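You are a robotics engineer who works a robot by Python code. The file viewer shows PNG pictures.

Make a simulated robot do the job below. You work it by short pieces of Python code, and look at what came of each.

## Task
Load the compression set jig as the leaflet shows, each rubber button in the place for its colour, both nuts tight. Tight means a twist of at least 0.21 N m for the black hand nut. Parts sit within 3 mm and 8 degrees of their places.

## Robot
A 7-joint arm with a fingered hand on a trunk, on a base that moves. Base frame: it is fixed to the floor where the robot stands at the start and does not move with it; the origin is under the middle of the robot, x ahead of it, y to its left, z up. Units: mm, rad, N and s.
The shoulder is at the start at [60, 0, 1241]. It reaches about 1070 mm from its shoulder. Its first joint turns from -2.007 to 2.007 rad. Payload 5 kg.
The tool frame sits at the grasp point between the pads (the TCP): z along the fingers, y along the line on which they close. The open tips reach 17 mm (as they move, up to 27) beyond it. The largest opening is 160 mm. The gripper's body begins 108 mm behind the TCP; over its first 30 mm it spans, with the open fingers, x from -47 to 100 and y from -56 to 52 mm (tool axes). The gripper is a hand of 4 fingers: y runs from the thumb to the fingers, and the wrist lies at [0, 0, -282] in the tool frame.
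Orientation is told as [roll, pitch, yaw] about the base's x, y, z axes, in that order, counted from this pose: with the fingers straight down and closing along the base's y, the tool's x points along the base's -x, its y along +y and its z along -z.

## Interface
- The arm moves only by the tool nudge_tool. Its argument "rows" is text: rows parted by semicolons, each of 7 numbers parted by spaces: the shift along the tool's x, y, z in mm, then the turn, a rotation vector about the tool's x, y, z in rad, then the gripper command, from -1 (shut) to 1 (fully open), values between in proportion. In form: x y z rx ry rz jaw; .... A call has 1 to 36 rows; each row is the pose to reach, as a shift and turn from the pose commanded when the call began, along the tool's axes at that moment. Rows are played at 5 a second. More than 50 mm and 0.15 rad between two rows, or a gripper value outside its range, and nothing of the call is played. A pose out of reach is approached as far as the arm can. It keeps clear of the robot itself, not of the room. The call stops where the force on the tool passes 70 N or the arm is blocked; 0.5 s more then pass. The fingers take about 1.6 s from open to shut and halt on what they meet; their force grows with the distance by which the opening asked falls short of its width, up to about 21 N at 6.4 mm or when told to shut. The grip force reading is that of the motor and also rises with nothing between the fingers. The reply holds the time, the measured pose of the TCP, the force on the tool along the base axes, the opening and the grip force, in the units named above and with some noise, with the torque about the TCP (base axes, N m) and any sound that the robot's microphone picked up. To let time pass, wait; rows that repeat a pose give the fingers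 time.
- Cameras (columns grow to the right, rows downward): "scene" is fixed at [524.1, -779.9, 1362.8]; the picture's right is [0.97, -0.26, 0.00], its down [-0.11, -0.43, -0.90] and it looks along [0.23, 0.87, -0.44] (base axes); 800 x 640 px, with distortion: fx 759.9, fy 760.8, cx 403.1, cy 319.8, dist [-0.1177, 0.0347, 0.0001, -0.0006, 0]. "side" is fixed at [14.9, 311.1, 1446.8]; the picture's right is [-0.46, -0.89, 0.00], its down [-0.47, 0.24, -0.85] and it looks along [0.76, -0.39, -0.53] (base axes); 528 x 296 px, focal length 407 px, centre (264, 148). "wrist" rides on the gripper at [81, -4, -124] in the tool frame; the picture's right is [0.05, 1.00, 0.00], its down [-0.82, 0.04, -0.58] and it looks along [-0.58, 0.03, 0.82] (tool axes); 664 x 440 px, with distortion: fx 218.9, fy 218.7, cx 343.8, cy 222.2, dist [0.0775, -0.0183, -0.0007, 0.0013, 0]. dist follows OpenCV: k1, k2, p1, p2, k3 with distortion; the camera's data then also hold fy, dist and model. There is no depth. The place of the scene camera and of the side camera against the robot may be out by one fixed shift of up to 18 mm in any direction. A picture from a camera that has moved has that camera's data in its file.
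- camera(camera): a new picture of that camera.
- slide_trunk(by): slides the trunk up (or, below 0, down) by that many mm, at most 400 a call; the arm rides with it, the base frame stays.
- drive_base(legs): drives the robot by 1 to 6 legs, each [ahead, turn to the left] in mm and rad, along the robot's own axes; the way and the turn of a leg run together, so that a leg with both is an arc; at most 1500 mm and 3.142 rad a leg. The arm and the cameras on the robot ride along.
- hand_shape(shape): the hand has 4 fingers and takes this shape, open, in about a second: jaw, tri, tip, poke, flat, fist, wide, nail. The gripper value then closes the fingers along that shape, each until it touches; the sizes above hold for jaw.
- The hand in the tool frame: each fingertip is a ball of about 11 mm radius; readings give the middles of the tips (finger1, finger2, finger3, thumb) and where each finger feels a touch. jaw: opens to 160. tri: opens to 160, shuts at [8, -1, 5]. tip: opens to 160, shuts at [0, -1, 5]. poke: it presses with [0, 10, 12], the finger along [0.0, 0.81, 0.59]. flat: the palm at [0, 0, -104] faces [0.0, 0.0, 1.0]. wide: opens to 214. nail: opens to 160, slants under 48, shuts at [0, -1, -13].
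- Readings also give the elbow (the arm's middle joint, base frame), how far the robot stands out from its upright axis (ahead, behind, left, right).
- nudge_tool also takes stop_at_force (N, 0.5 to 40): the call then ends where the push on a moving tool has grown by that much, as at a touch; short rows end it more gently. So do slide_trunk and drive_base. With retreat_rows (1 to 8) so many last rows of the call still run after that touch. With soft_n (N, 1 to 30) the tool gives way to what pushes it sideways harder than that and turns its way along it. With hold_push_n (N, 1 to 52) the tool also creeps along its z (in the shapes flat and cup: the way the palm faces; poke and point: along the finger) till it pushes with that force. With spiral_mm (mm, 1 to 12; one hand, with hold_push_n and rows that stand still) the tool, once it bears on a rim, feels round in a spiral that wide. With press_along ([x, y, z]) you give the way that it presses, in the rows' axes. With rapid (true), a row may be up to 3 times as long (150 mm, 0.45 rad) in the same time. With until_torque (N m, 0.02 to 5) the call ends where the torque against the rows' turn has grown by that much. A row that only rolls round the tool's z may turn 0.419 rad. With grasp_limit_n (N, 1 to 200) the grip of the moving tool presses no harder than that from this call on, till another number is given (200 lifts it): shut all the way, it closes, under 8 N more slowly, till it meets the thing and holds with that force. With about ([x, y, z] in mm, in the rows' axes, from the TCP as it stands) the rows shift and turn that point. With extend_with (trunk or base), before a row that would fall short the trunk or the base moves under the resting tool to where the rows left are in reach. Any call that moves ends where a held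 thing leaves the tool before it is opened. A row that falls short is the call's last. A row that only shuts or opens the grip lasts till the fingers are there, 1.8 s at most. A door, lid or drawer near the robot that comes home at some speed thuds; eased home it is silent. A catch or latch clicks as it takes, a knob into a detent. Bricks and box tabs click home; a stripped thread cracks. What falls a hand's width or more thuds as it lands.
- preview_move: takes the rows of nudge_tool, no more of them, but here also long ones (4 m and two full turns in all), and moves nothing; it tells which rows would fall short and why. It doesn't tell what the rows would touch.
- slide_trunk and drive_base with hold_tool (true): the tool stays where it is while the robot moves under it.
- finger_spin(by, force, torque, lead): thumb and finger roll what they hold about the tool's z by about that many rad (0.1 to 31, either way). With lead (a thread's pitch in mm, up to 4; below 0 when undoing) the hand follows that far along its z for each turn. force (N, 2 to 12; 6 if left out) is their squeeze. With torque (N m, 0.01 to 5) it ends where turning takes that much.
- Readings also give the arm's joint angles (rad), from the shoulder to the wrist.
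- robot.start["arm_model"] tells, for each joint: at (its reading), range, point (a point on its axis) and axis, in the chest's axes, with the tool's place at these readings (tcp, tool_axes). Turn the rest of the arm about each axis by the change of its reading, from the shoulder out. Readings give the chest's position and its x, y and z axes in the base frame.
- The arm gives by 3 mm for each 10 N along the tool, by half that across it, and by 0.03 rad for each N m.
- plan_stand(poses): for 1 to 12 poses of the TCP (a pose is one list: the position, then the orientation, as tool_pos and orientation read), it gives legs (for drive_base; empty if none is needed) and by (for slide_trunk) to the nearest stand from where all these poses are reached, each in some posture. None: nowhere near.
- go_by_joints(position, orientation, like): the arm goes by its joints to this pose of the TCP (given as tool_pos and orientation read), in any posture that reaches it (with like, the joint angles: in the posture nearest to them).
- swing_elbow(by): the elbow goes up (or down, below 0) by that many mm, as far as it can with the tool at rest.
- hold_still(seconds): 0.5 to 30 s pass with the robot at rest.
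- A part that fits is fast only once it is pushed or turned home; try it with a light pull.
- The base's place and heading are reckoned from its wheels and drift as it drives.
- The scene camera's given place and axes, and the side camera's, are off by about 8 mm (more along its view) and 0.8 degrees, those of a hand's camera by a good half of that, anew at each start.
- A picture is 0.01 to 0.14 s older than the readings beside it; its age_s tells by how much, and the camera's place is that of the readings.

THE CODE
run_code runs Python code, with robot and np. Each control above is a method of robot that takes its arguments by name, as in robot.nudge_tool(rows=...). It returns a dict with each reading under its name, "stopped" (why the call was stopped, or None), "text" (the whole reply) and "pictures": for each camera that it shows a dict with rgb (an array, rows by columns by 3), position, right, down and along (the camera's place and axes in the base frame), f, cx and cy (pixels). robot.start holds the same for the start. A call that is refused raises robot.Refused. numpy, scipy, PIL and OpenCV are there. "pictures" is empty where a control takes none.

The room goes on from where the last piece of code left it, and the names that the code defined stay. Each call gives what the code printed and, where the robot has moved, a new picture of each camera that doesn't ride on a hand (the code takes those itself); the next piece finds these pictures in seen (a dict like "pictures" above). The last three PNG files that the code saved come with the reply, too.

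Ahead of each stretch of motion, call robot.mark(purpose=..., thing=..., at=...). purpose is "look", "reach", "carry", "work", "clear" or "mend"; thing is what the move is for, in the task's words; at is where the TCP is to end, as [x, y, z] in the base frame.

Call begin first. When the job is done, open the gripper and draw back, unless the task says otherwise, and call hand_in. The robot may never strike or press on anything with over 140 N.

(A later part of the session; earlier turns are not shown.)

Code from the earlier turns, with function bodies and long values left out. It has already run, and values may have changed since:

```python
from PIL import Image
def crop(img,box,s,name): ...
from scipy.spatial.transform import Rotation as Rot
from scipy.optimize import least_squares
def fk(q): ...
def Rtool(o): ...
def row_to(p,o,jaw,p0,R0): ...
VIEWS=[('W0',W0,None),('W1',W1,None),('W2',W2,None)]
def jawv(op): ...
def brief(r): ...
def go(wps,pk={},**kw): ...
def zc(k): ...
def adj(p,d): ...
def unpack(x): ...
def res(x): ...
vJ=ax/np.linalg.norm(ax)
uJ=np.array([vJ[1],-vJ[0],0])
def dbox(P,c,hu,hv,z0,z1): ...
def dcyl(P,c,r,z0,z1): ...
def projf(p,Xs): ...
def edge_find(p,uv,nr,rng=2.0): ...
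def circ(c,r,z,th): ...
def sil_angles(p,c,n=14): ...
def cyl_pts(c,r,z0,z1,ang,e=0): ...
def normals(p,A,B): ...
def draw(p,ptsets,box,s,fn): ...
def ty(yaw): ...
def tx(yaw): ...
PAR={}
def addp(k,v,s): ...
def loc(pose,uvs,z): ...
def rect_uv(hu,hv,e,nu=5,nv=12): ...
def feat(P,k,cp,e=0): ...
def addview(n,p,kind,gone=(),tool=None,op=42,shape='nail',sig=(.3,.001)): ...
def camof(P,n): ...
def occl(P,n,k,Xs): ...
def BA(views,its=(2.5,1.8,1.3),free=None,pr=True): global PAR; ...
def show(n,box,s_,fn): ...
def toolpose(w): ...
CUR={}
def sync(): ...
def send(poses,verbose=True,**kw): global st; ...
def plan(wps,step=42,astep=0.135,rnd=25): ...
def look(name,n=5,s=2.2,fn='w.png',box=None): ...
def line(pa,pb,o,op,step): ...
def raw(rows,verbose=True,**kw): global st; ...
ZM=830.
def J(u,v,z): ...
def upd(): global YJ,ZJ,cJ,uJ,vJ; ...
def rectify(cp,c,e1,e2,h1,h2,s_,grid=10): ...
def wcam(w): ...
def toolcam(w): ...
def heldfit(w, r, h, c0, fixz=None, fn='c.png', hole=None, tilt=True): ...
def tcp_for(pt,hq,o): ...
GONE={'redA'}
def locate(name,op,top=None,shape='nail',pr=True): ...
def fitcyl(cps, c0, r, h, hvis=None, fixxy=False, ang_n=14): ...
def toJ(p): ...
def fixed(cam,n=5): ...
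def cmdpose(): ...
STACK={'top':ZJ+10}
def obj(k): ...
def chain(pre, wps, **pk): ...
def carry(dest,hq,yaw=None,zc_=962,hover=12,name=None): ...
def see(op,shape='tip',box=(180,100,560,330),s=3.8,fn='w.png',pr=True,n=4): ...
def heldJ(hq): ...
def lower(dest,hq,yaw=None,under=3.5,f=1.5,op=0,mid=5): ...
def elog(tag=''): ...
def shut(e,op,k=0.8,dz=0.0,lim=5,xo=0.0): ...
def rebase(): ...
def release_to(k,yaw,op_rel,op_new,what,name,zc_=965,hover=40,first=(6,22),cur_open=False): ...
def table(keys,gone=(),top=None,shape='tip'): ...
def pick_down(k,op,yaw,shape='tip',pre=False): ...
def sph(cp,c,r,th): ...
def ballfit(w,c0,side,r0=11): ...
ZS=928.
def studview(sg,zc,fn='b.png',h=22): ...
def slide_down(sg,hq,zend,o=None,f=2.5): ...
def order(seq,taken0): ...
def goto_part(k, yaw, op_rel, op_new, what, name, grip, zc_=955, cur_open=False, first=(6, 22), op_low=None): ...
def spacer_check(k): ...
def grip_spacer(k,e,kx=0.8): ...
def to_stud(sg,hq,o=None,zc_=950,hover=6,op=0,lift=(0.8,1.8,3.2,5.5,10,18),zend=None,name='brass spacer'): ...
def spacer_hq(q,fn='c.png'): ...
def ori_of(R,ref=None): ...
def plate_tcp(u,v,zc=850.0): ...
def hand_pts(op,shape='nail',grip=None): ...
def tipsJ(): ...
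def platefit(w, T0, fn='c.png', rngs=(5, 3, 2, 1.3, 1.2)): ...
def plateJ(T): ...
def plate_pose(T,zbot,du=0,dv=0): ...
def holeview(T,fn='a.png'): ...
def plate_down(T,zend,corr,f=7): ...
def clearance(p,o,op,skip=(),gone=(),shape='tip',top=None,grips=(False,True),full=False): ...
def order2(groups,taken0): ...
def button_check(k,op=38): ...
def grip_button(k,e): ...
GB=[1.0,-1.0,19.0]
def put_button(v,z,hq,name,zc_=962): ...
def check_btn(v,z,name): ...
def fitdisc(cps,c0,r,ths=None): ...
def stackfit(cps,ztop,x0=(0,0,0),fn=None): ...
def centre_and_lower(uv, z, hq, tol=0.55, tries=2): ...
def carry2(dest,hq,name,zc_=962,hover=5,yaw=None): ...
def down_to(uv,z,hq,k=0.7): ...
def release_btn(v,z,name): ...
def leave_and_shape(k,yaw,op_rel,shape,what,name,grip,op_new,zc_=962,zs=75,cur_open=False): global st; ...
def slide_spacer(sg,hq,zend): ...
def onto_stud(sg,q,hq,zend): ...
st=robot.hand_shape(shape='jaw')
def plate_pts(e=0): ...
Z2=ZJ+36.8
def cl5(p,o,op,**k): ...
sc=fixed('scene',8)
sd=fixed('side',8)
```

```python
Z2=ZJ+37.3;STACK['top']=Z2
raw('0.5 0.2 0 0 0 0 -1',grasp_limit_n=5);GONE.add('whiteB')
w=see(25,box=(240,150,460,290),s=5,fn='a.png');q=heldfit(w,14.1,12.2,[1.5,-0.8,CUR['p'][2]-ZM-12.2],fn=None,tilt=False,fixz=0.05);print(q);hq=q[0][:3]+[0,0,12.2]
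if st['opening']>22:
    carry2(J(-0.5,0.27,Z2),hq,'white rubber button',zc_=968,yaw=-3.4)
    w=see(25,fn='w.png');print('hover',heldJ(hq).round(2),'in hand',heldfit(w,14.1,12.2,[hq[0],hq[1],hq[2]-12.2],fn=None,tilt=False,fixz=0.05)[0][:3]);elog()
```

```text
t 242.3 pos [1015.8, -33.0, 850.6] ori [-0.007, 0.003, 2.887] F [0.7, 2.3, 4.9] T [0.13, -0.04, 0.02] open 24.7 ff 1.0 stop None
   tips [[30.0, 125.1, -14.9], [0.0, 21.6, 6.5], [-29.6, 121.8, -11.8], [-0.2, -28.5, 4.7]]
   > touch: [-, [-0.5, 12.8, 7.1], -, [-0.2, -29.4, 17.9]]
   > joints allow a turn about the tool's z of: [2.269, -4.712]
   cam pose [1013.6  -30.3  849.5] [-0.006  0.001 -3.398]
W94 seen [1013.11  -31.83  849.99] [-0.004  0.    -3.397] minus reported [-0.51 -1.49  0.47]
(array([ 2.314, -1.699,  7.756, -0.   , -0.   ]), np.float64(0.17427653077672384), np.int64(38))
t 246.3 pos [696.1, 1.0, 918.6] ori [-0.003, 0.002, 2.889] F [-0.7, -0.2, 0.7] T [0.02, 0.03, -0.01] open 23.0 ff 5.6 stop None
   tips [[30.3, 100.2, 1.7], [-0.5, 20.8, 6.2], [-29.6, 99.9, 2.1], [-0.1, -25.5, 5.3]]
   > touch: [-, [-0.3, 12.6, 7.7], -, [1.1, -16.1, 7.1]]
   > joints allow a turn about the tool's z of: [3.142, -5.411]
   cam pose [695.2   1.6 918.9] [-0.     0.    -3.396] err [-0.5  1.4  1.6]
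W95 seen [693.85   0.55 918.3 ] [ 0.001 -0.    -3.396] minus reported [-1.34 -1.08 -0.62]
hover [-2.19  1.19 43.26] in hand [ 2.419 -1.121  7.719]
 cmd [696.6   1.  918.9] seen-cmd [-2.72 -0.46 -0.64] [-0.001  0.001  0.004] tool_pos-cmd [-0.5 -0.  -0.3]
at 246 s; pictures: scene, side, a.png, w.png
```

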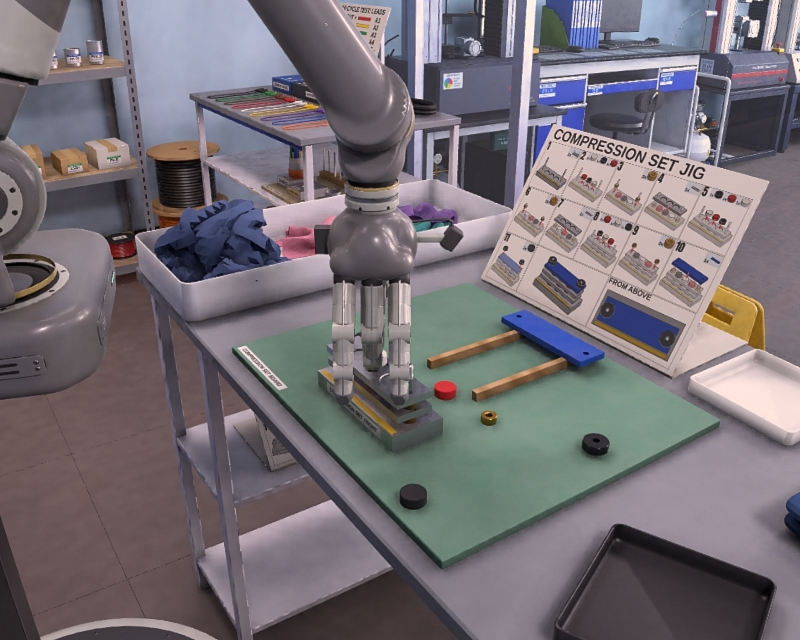

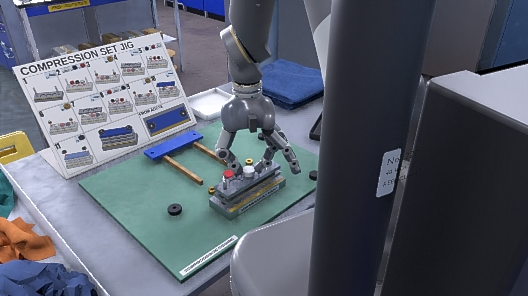

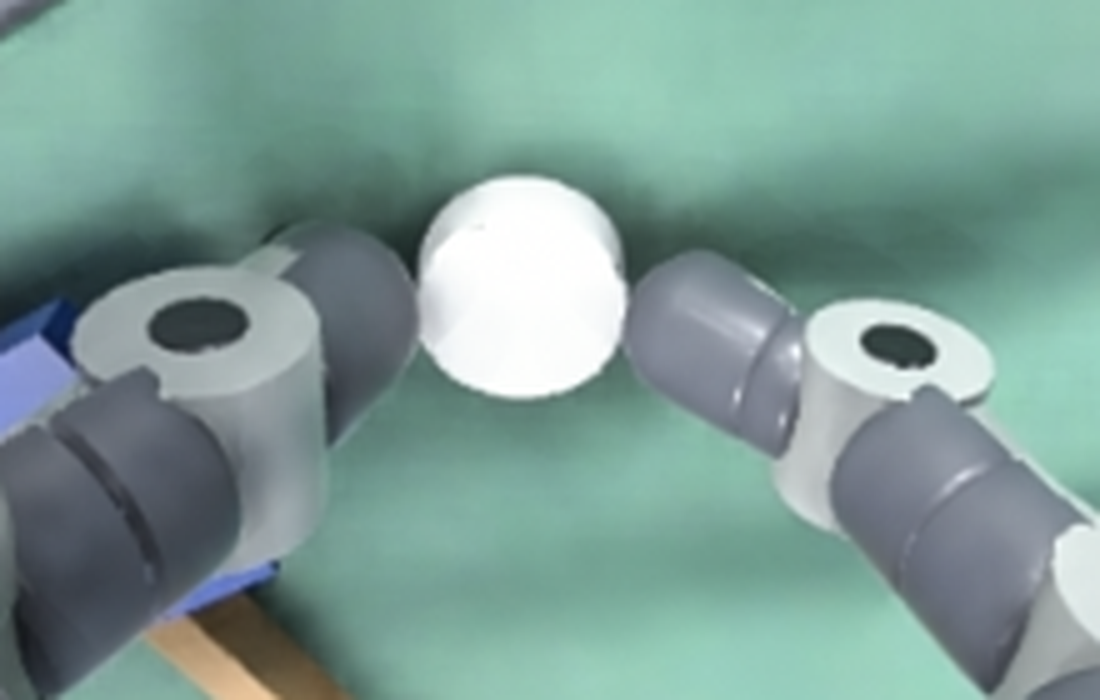

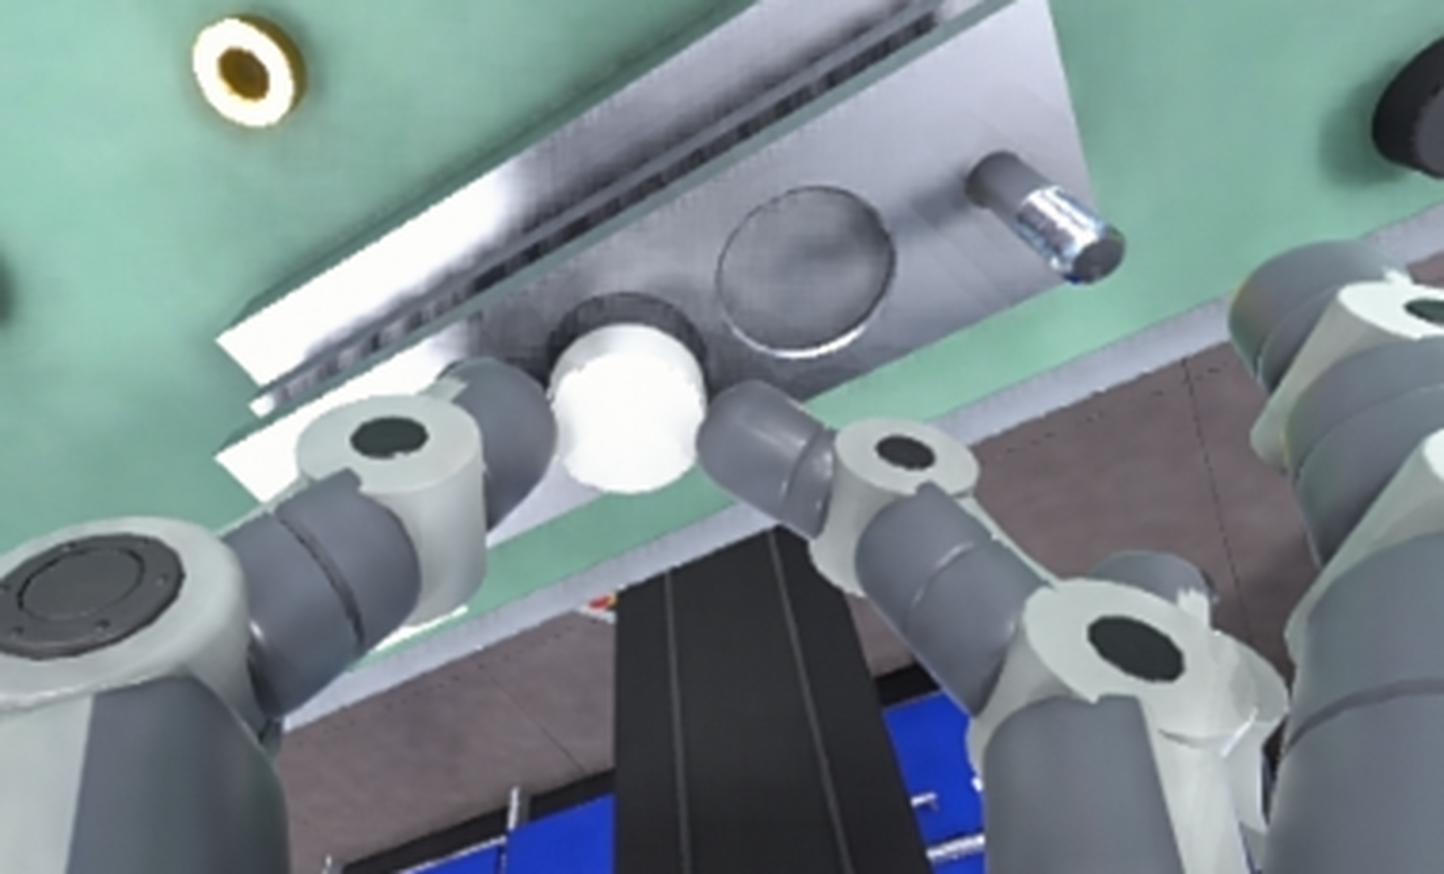

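```python
def rimfit(cp,uv,z,r0=15.3,th=None,fr=True):
    th=np.linspace(0,6.283,48,endpoint=False) if th is None else th
    x=np.r_[uv,r0];pts=lambda x,e=0: np.array([J(x[0]+x[2]*np.cos(t+e),x[1]+x[2]*np.sin(t+e),z) for t in th])
    import scipy.ndimage as ndi
    g=cp['rgb'].astype(float).mean(2)
    for rng in(2.5,1.6,1.2):
        u,nr=normals(cp,pts(x),pts(x,0.01));s=np.linspace(-rng,rng,21)
        P=u[:,None]+s[None,:,None]*nr[:,None];I=ndi.map_coordinates(g,[P[...,1],P[...,0]],order=3)
        I=I-np.linspace(0,1,21)[None]*(I[:,-1:]-I[:,:1])-I[:,:1]
        j=I.argmin(1);ok=(I.min(1)<-6)&(j>0)&(j<20);tg=u+s[j][:,None]*nr
        so=least_squares(lambda x:np.r_[((projf(cp,pts(x))-tg)*nr).sum(1)[ok]/0.3,(x[2]-r0)/(1 if fr else .02)],x,loss='cauchy');x=so.x
    return x,ok.sum(),pts(x)
cp=CUR['cam'];x,n,P=rimfit(cp,(-0.5,-36.7),Z2);print(x.round(2),n)
hq=np.array([2.42,-1.12,19.92]);print(heldJ(hq).round(2))
th=np.linspace(0,6.283,48,endpoint=False)
c=CUR['p']+CUR['R']@hq
draw(cp,[P,circ(J(x[0],x[1]+37,0),x[2],Z2,th),circ(c,14.1,c[2],th),circ(c,14.1,c[2]+12.2,th),circ(J(0,-70,0),3,ZS,th)],(300,130,490,250),7,'a.png')
```

```text
[  0.17 -36.95  14.84] 46
[-2.41  0.65 43.3 ]
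at 246 s; pictures: a.png
```

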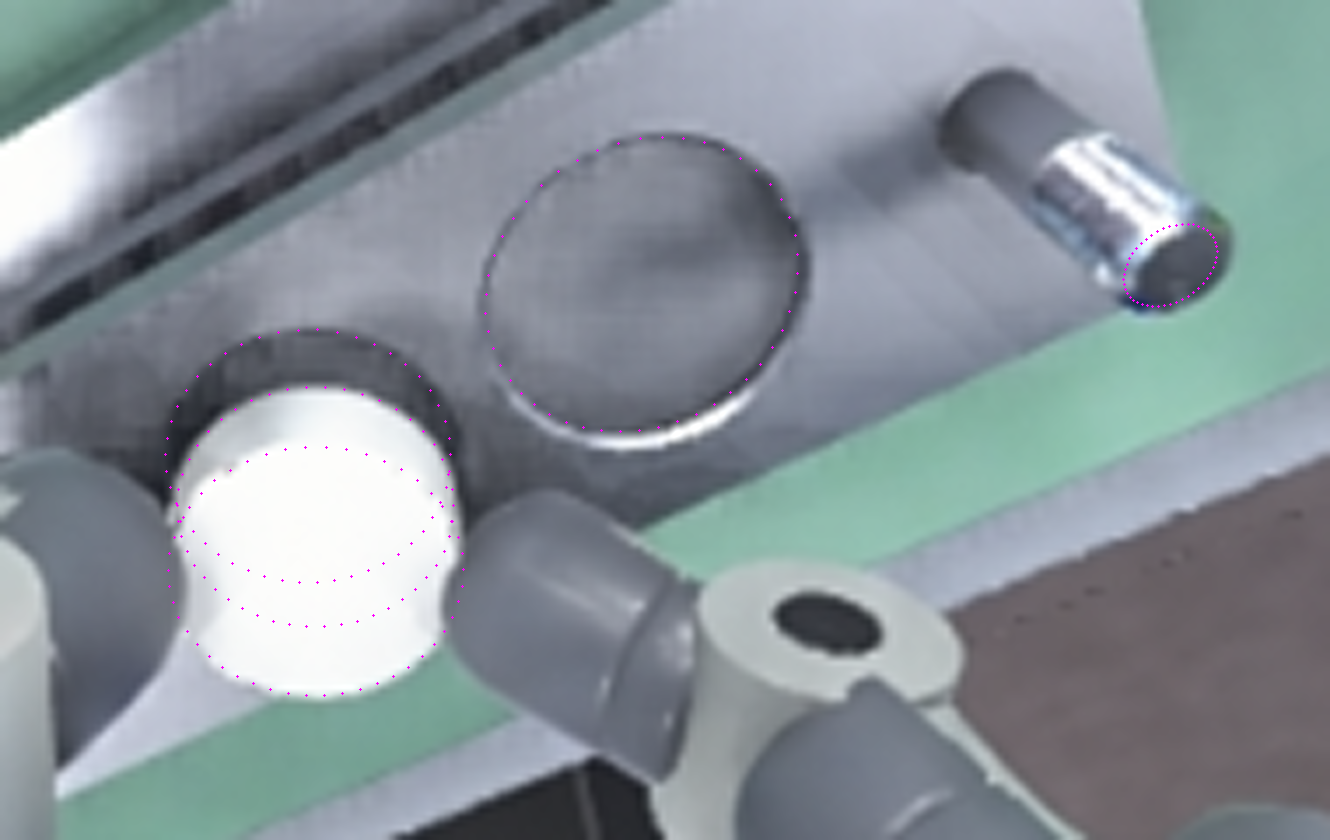

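```python
def trim(uv,z,hq,k=0.6,zh=2.2):
    h=heldJ(hq);e=np.array(uv)-h[:2];p=CUR['p'].copy();o=CUR['o'].copy();c=k*(e[0]*uJ+e[1]*vJ);dz=max(h[2]-(z-ZJ)-zh,0.3)
    send([(p+c*f-[0,0,dz*g],o,0) for f,g in((.6,.35),(1,.7),(1,1))],verbose=False);see(25,fn=None,pr=False);print('trimmed to',heldJ(hq).round(2),'wanted',uv)
    return np.array(uv)-heldJ(hq)[:2]
er=trim((-0.45,0.2),Z2,hq)
if np.hypot(*er)<1.3: er=down_to((-0.45,0.2),Z2,hq,k=0.6)
```

```text
trimmed to [-0.37  1.06 38.09] wanted (-0.45, 0.2)
True [0.4, -0.3, 1.1] at touch [-0.66  0.46 37.83] wanted (-0.45, 0.2) 37.3
in hand [ 2.454 -1.125  7.679]
at 248 s; pictures: scene, side, w.png
```

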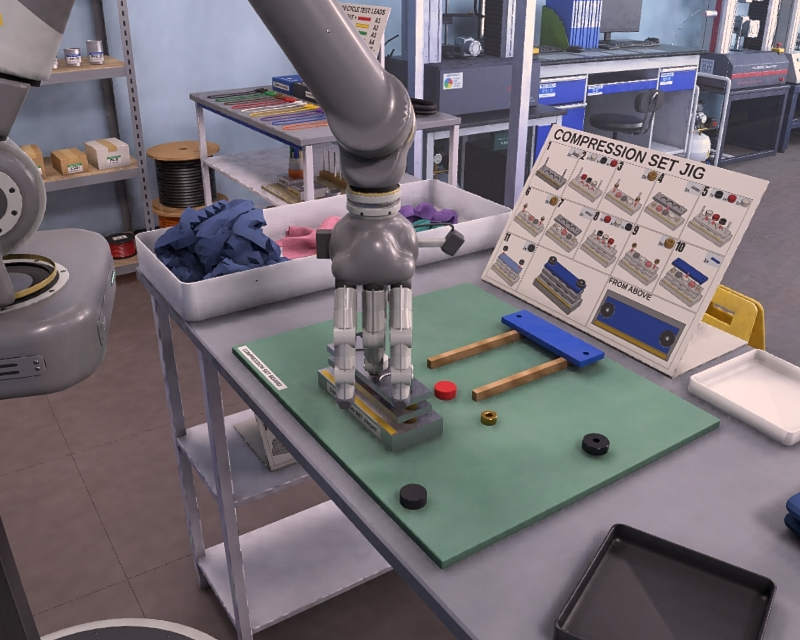

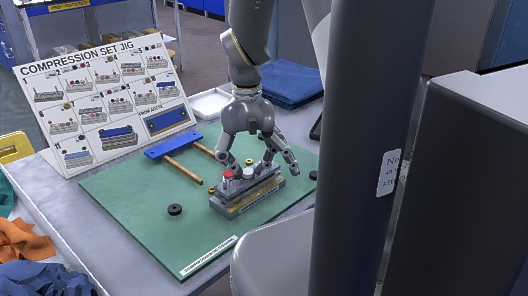

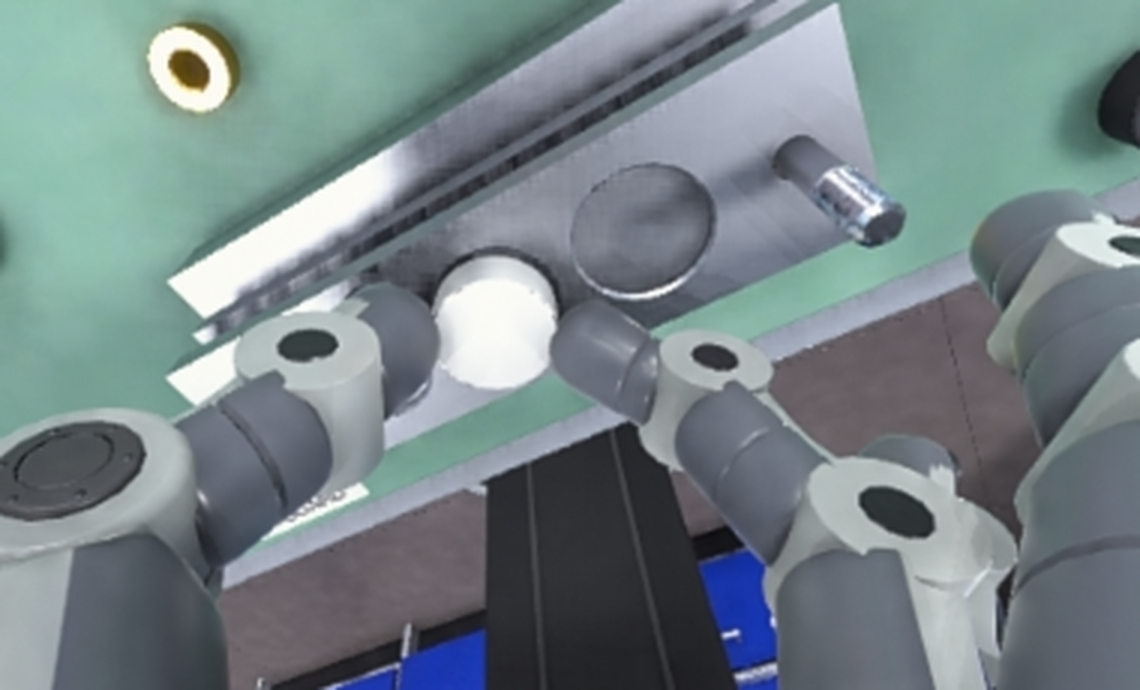

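```python
release_btn(0.2,Z2,'white rubber button')
```

```text
wrist [ 3.333 -1.208  9.308 -0.023 -0.102] [-0.39 -1.01 11.01]
fixed [-0.24  0.02  9.71] [-0.078  0.036]
at 250 s; pictures: scene, side, a.png, b.png
```

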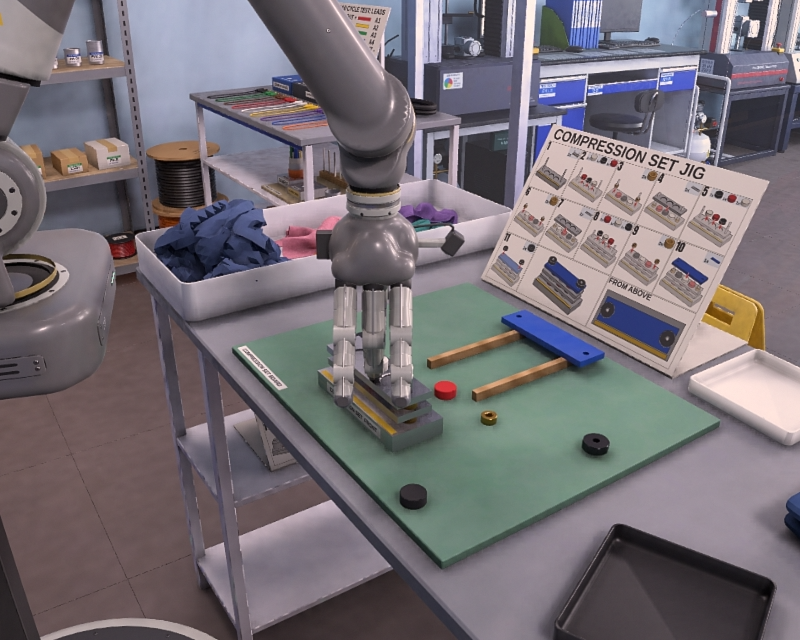

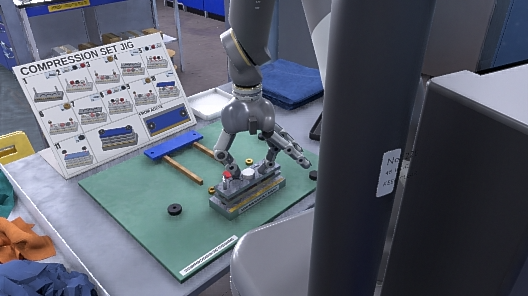

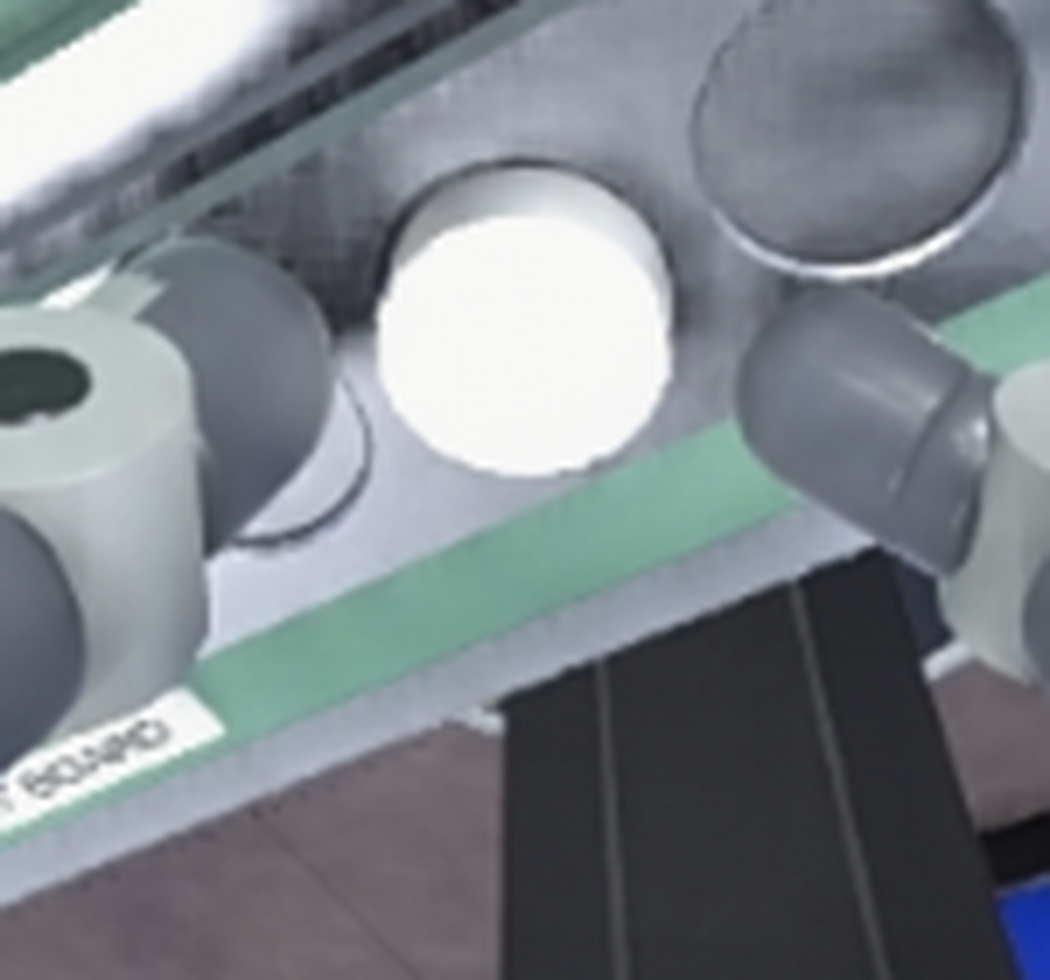

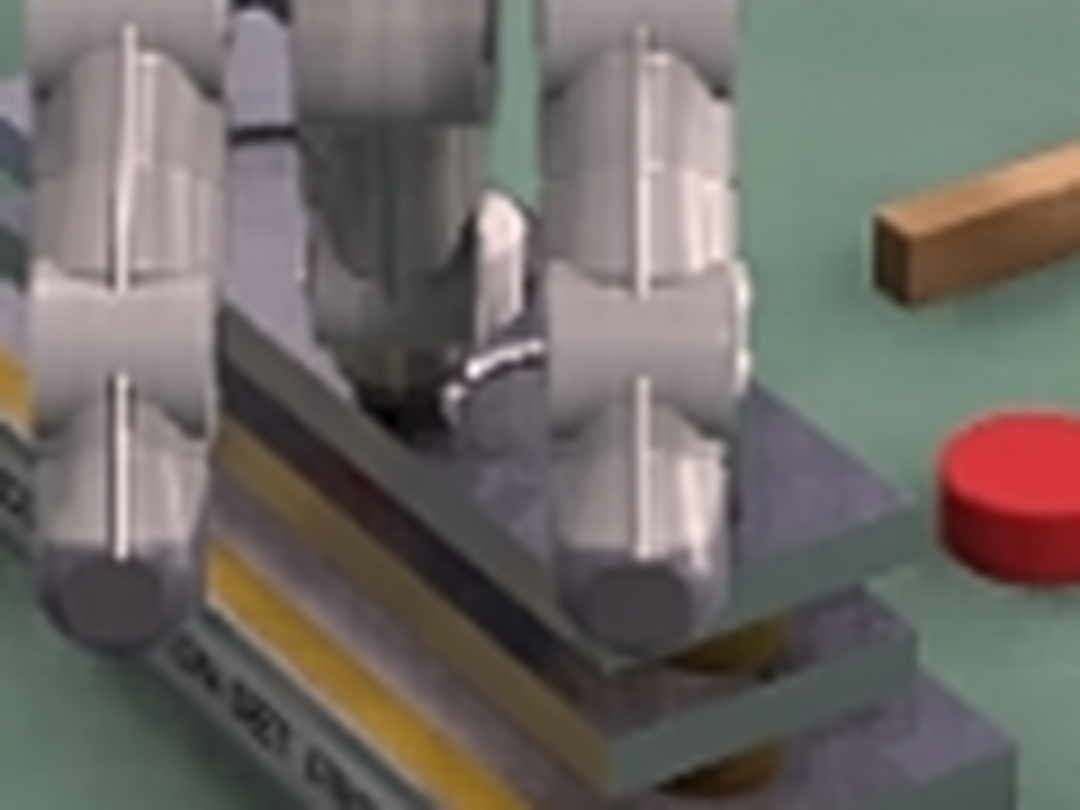

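```python
def pathcl(rows,skip=(),shape='tip',top=None,grips=(False,True),ign=()):
    out=[]
    for i in range(len(rows)):
        p,o,op=rows[i];D=clearance(p,o,max(op,20),skip=skip,shape=shape,top=top,grips=grips,full=True)
        D={k:v for k,v in D.items() if k not in ign};k=min(D,key=D.get);out.append('%d:%s %.0f'%(i,k,D[k]))
    print(' | '.join(out));return min(float(s.split()[-1]) for s in out[2:])
def goto_rows(k,yaw,op,grip,zc_=962,first=(6,22),back=40,rnd=26):
    o2=np.array([0,0,yaw]);t=obj(k)-Rtool(o2)@np.array(grip)
    rebase();p=CUR['p'].copy();o=CUR['o'].copy()
    dirv=np.r_[(t-p)[:2],0];L=np.linalg.norm(dirv);dirv/=L
    pre=[(p+[0,0,z],o,op) for z in first]
    rows=chain(pre,[(np.r_[p[:2],zc_],o,op),(np.r_[(t-dirv*min(back,L/4))[:2],zc_-5],yaw,op),(t+[0,0,48],yaw,op),(t+[0,0,24],yaw,op)],rnd=rnd)
    return t,rows+[(t+[0,0,z],o2,op) for z in(17,11,6,3,1,0)]
GB=[1.0,-1.0,19.3]
t,rows=goto_rows('redB',-2.75,38,GB,zc_=960,back=10)
m=pathcl(rows,skip=('redB',),top=Z2+9.5)
if m>=6:
    robot.mark(purpose='reach',thing='red rubber button',at=t.round(1).tolist());send(rows);e=button_check('redB')
    sc=fixed('scene',8);sd=fixed('side',8);r=fitdisc([sc,sd],J(0,0,Z2+9.4),14.1)[0];print('white',(toJ(r[:3])-[0,0,Z2-ZJ]).round(2),r[3:].round(3));crop(sc['rgb'],(320,320,440,410),9,'b.png')
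```

```text
0:stack -0 | 1:stack 16 | 2:stack 35 | 3:stud-1 32 | 4:stud-1 30 | 5:stud-1 31 | 6:stud-1 48 | 7:stack 49 | 8:rail-1 31 | 9:rail-1 20 | 10:rail-1 15 | 11:rail-1 12 | 12:rail-1 10 | 13:rail-1 10 | 14:rail-1 10 | 15:rail-1 10
t 253.4 pos [790.4, 14.4, 852.0] ori [-0.004, -0.001, -2.751] F [-0.3, -1.6, 4.0] T [0.02, 0.02, 0.02] open 36.7 ff 0.0 stop None
   tips [[30.7, 123.7, -15.3], [-0.3, 29.9, 7.0], [-30.1, 124.5, -14.9], [0.0, -32.1, 4.6]]
   > touch: [-, [-0.2, 27.8, 18.8], -, [0.2, -36.1, 19.2]]
   > joints allow a turn about the tool's z of: [3.491, -4.712]
   cam pose [789.7  15.9 849.2] [-0.003 -0.001 -2.75 ] err [-2.9  2.9 -0.1]
W99 seen [789.62  13.84 849.88] [-0.002 -0.002 -2.752] minus reported [-0.05 -2.07  0.66]
part in tool frame [ 3.4   0.93 19.87]
white [-0.83  0.23 10.1 ] [-0.057  0.01 ]
at 253 s; pictures: scene, side, a.png, b.png
```

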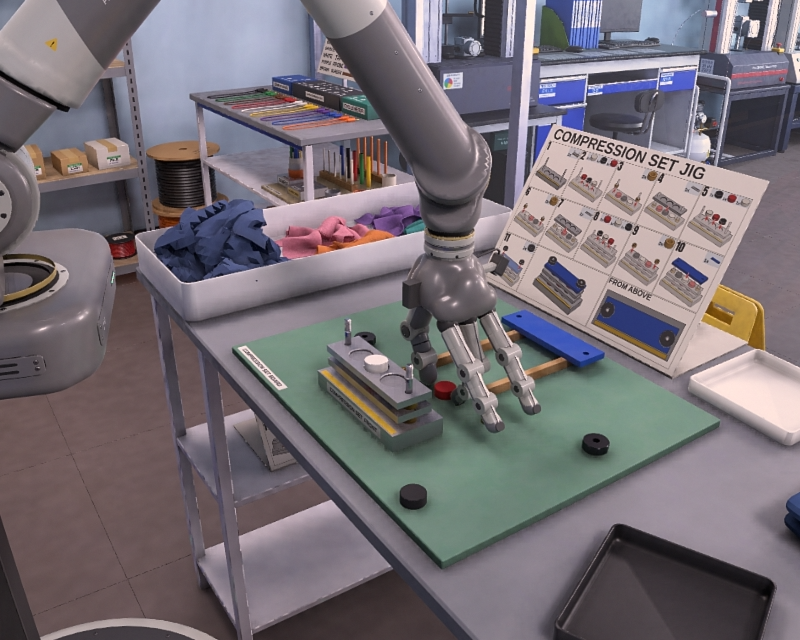

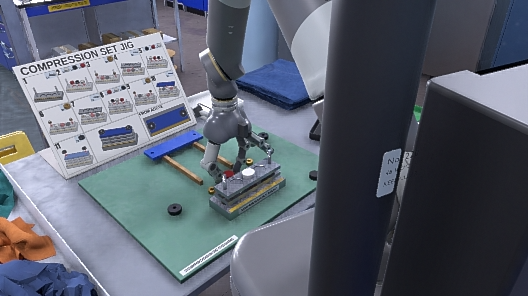

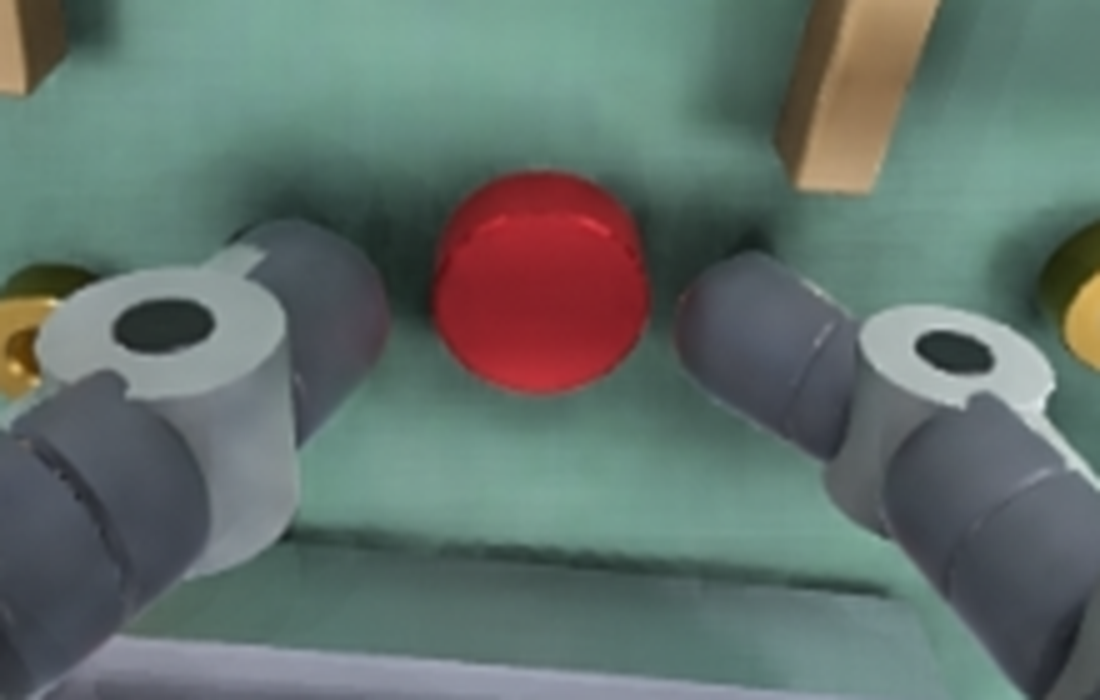

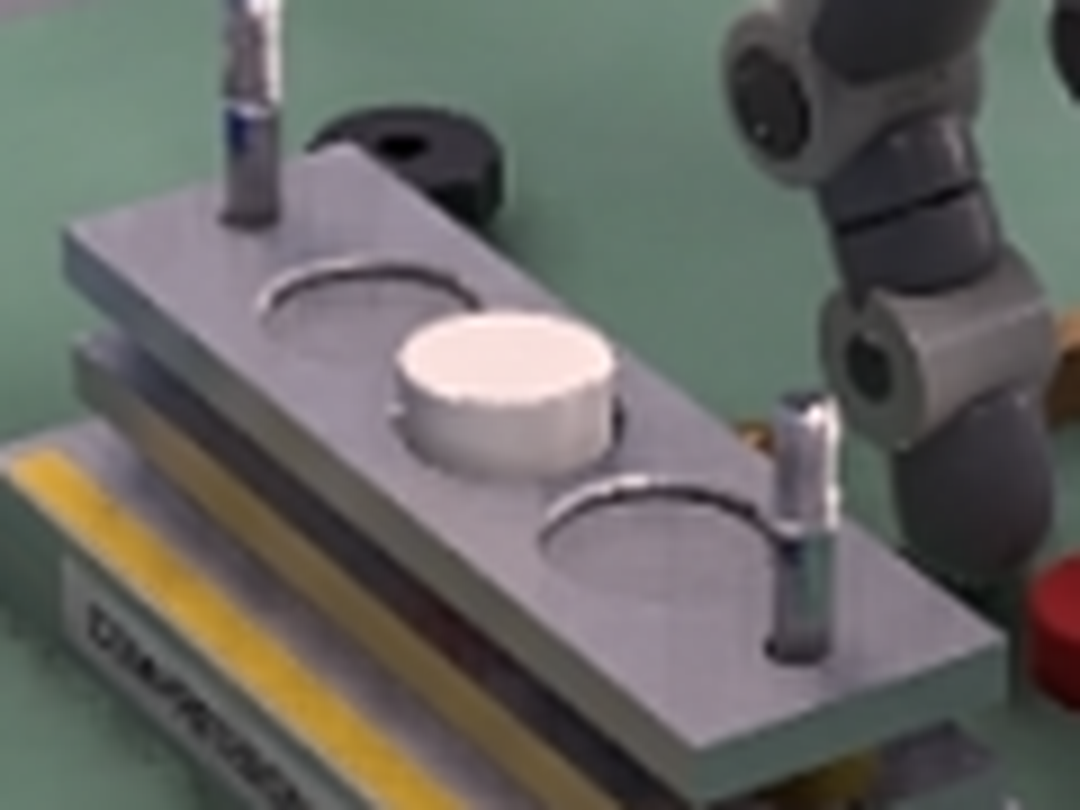

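```python
sc=fixed('scene',24);sd=fixed('side',24);th=np.linspace(0,6.283,40,endpoint=False)
c=J(-0.5,0.2,0)
ims=[]
for cp,r_,s_ in((sc,20,15),(sd,12,25)):
    u=projf(cp,J(0,0,Z2+5))[0].astype(int)
    ims.append(draw(cp,[circ(c,14.1,Z2+9.4,th),circ(c,14.1,Z2,th)],(u[0]-r_,u[1]-r_,u[0]+r_,u[1]+r_),s_,None))
Image.fromarray(np.hstack(ims)).save('a.png')
VD={n:(w_,t_) for n,w_,t_ in VIEWS};ims=[]
for n in('W97','W98'):
    cp=camof(PAR,n);ims.append(draw(cp,[circ(c,14.1,Z2+9.4,th),circ(c,14.1,Z2,th),circ(c,15.3,Z2,th)],(315,175,375,240),11,None))
Image.fromarray(np.hstack(ims)).save('b.png')
print(list(VD)[-6:])
cp=CUR['cam'];u=projf(cp,J(0,0,Z2+5))[0].astype(int);print(u)
draw(cp,[circ(c,14.1,Z2+9.4,th),circ(c,14.1,Z2,th)],(u[0]-60,u[1]-35,u[0]+60,min(u[1]+35,440)),10,'c.png');
```

```text
['W94', 'W95', 'W96', 'W97', 'W98', 'W99']
[305 365]
at 253 s; pictures: a.png, b.png, c.png
```

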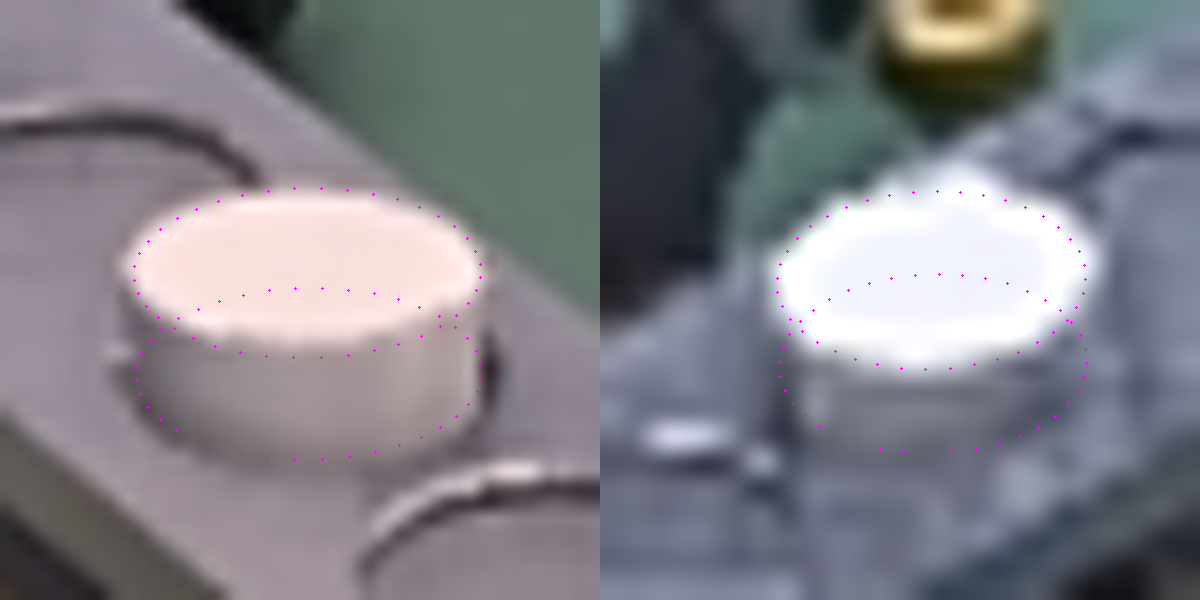

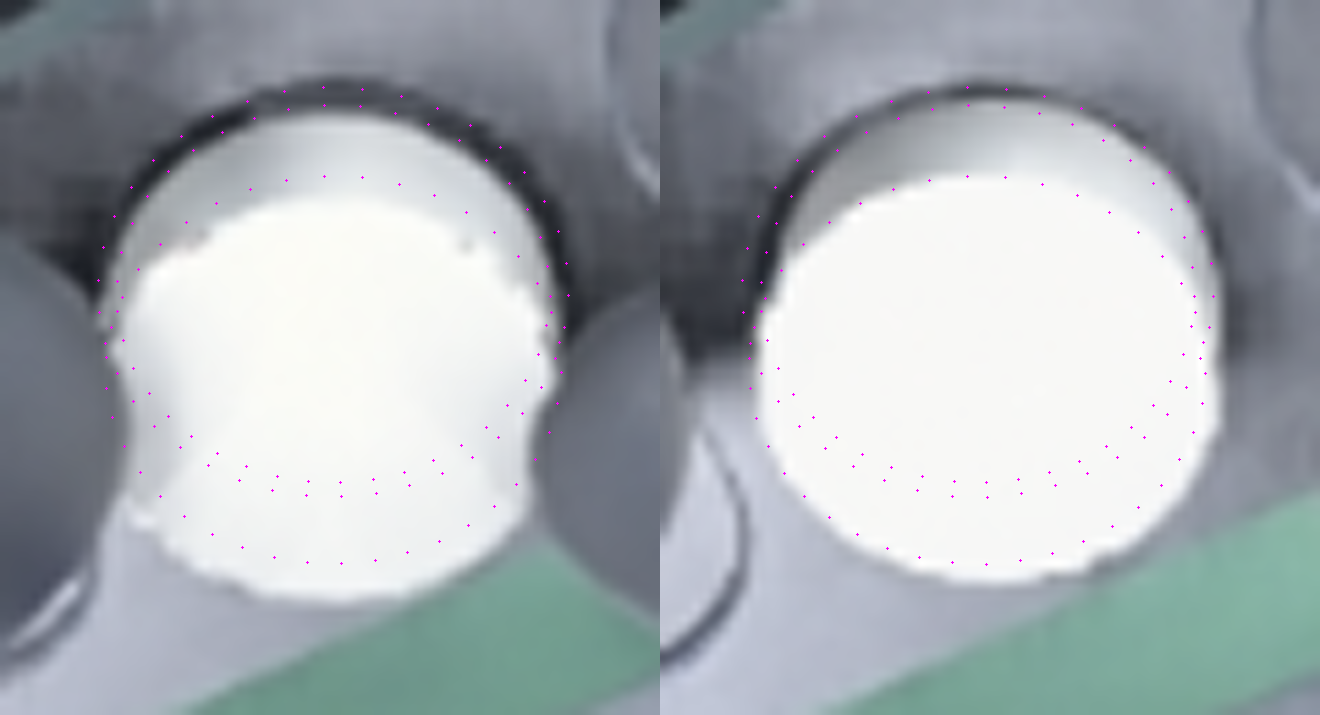

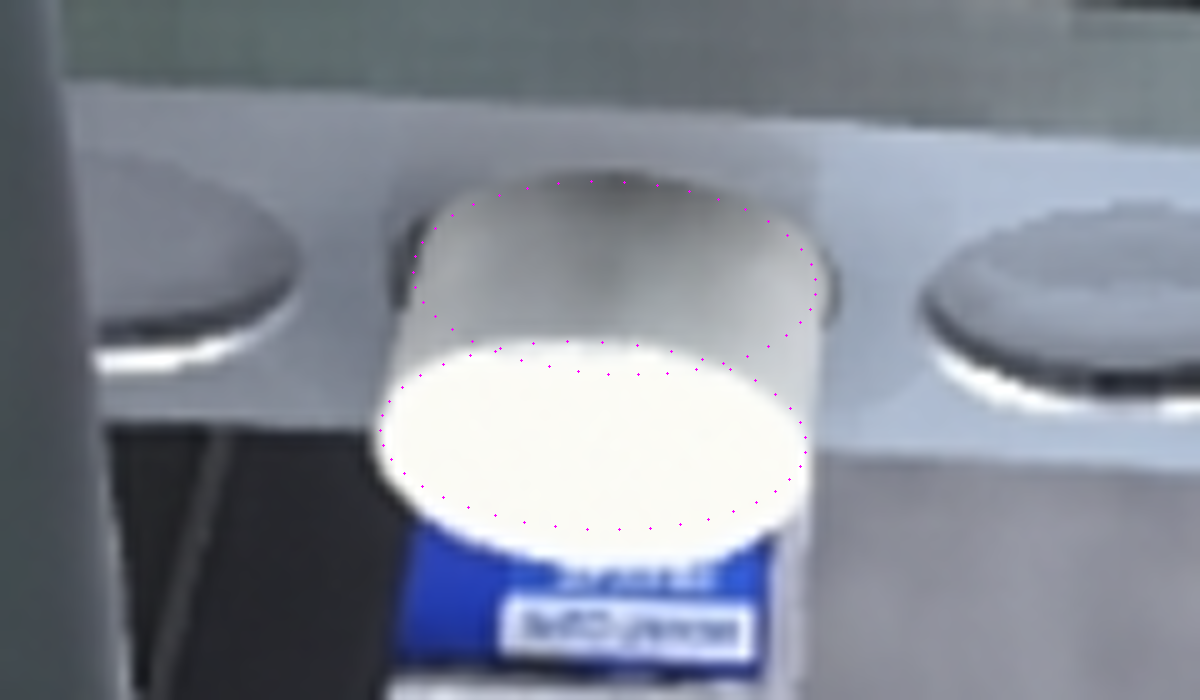

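```python
cps=[sc,camof(PAR,'W98'),camof(PAR,'W99')]
def fitdisc2(cps,c0,r=14.1):
    q=np.r_[c0,0,0,np.full(len(cps),0.3)].astype(float);th=np.linspace(0,6.283,48,endpoint=False)
    pts=lambda q,e=0: circ([0,0],r,0,th+e)@Rot.from_rotvec(q[3]*uJ+q[4]*vJ).as_matrix().T+q[:3]
    for rng in(4.5,3,2,1.3):
        M=[]
        for cp in cps:
            uv,nr=normals(cp,pts(q),pts(q,0.01));nr=nr*np.sign(((uv-uv.mean(0))*nr).sum(1))[:,None];off,ok=edge_find(cp,uv,nr,rng if cp is not sc else min(rng,2));M.append((cp,uv+off[:,None]*nr,nr,ok))
        so=least_squares(lambda q:np.r_[np.concatenate([(((projf(cp,pts(q))-tg)*nr).sum(1)+q[5+i])[ok] for i,(cp,tg,nr,ok) in enumerate(M)])/0.2,q[3:5]/0.3,q[5:]/0.5],q,loss='cauchy');q=so.x
    return q,pts(q)
q,P=fitdisc2(cps,J(-1,0,Z2+10.5));print((toJ(q[:3])-[0,0,Z2-ZJ]).round(2),q[3:].round(3),'high side direction (u,v)',(np.array([-q[4],q[3]])/np.hypot(q[3],q[4])).round(2))
ims=[]
for cp,r_,s_ in zip(cps,(20,30,30),(12,8,8)):
    u=projf(cp,q[:3])[0].astype(int);ims.append(draw(cp,[P],(u[0]-r_,u[1]-r_,u[0]+r_,u[1]+r_),s_,None))
Image.fromarray(np.hstack(ims)).save('a.png')
for n in('W92','W95','W97','W98'):
    cp=camof(PAR,n);print(n,stackfit([cp],Z2).round(2))
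Image.fromarray(np.hstack([rectify(camof(PAR,'W98'),J(0,-37,Z2),uJ,vJ,28,22,14,grid=5),rectify(sc,J(0,-37,Z2),uJ,vJ,28,22,14,grid=5)])).save('b.png')
```

```text
[-0.8  -0.13 10.3 ] [-0.04   0.055  0.168  0.498  0.707] high side direction (u,v) [-0.81 -0.59]
plate on the studs: du,dv,yaw,dz [-0.546  0.373 -0.001  0.335]
W92 [-0.55  0.37 -0.    0.33]
plate on the studs: du,dv,yaw,dz [-0.716  0.104  0.     0.174]
W95 [-0.72  0.1   0.    0.17]
plate on the studs: du,dv,yaw,dz [-0.718  0.015  0.001 -0.112]
W97 [-0.72  0.02  0.   -0.11]
plate on the studs: du,dv,yaw,dz [-0.766  0.007  0.     0.008]
W98 [-0.77  0.01  0.    0.01]
at 253 s; pictures: a.png, b.png
```

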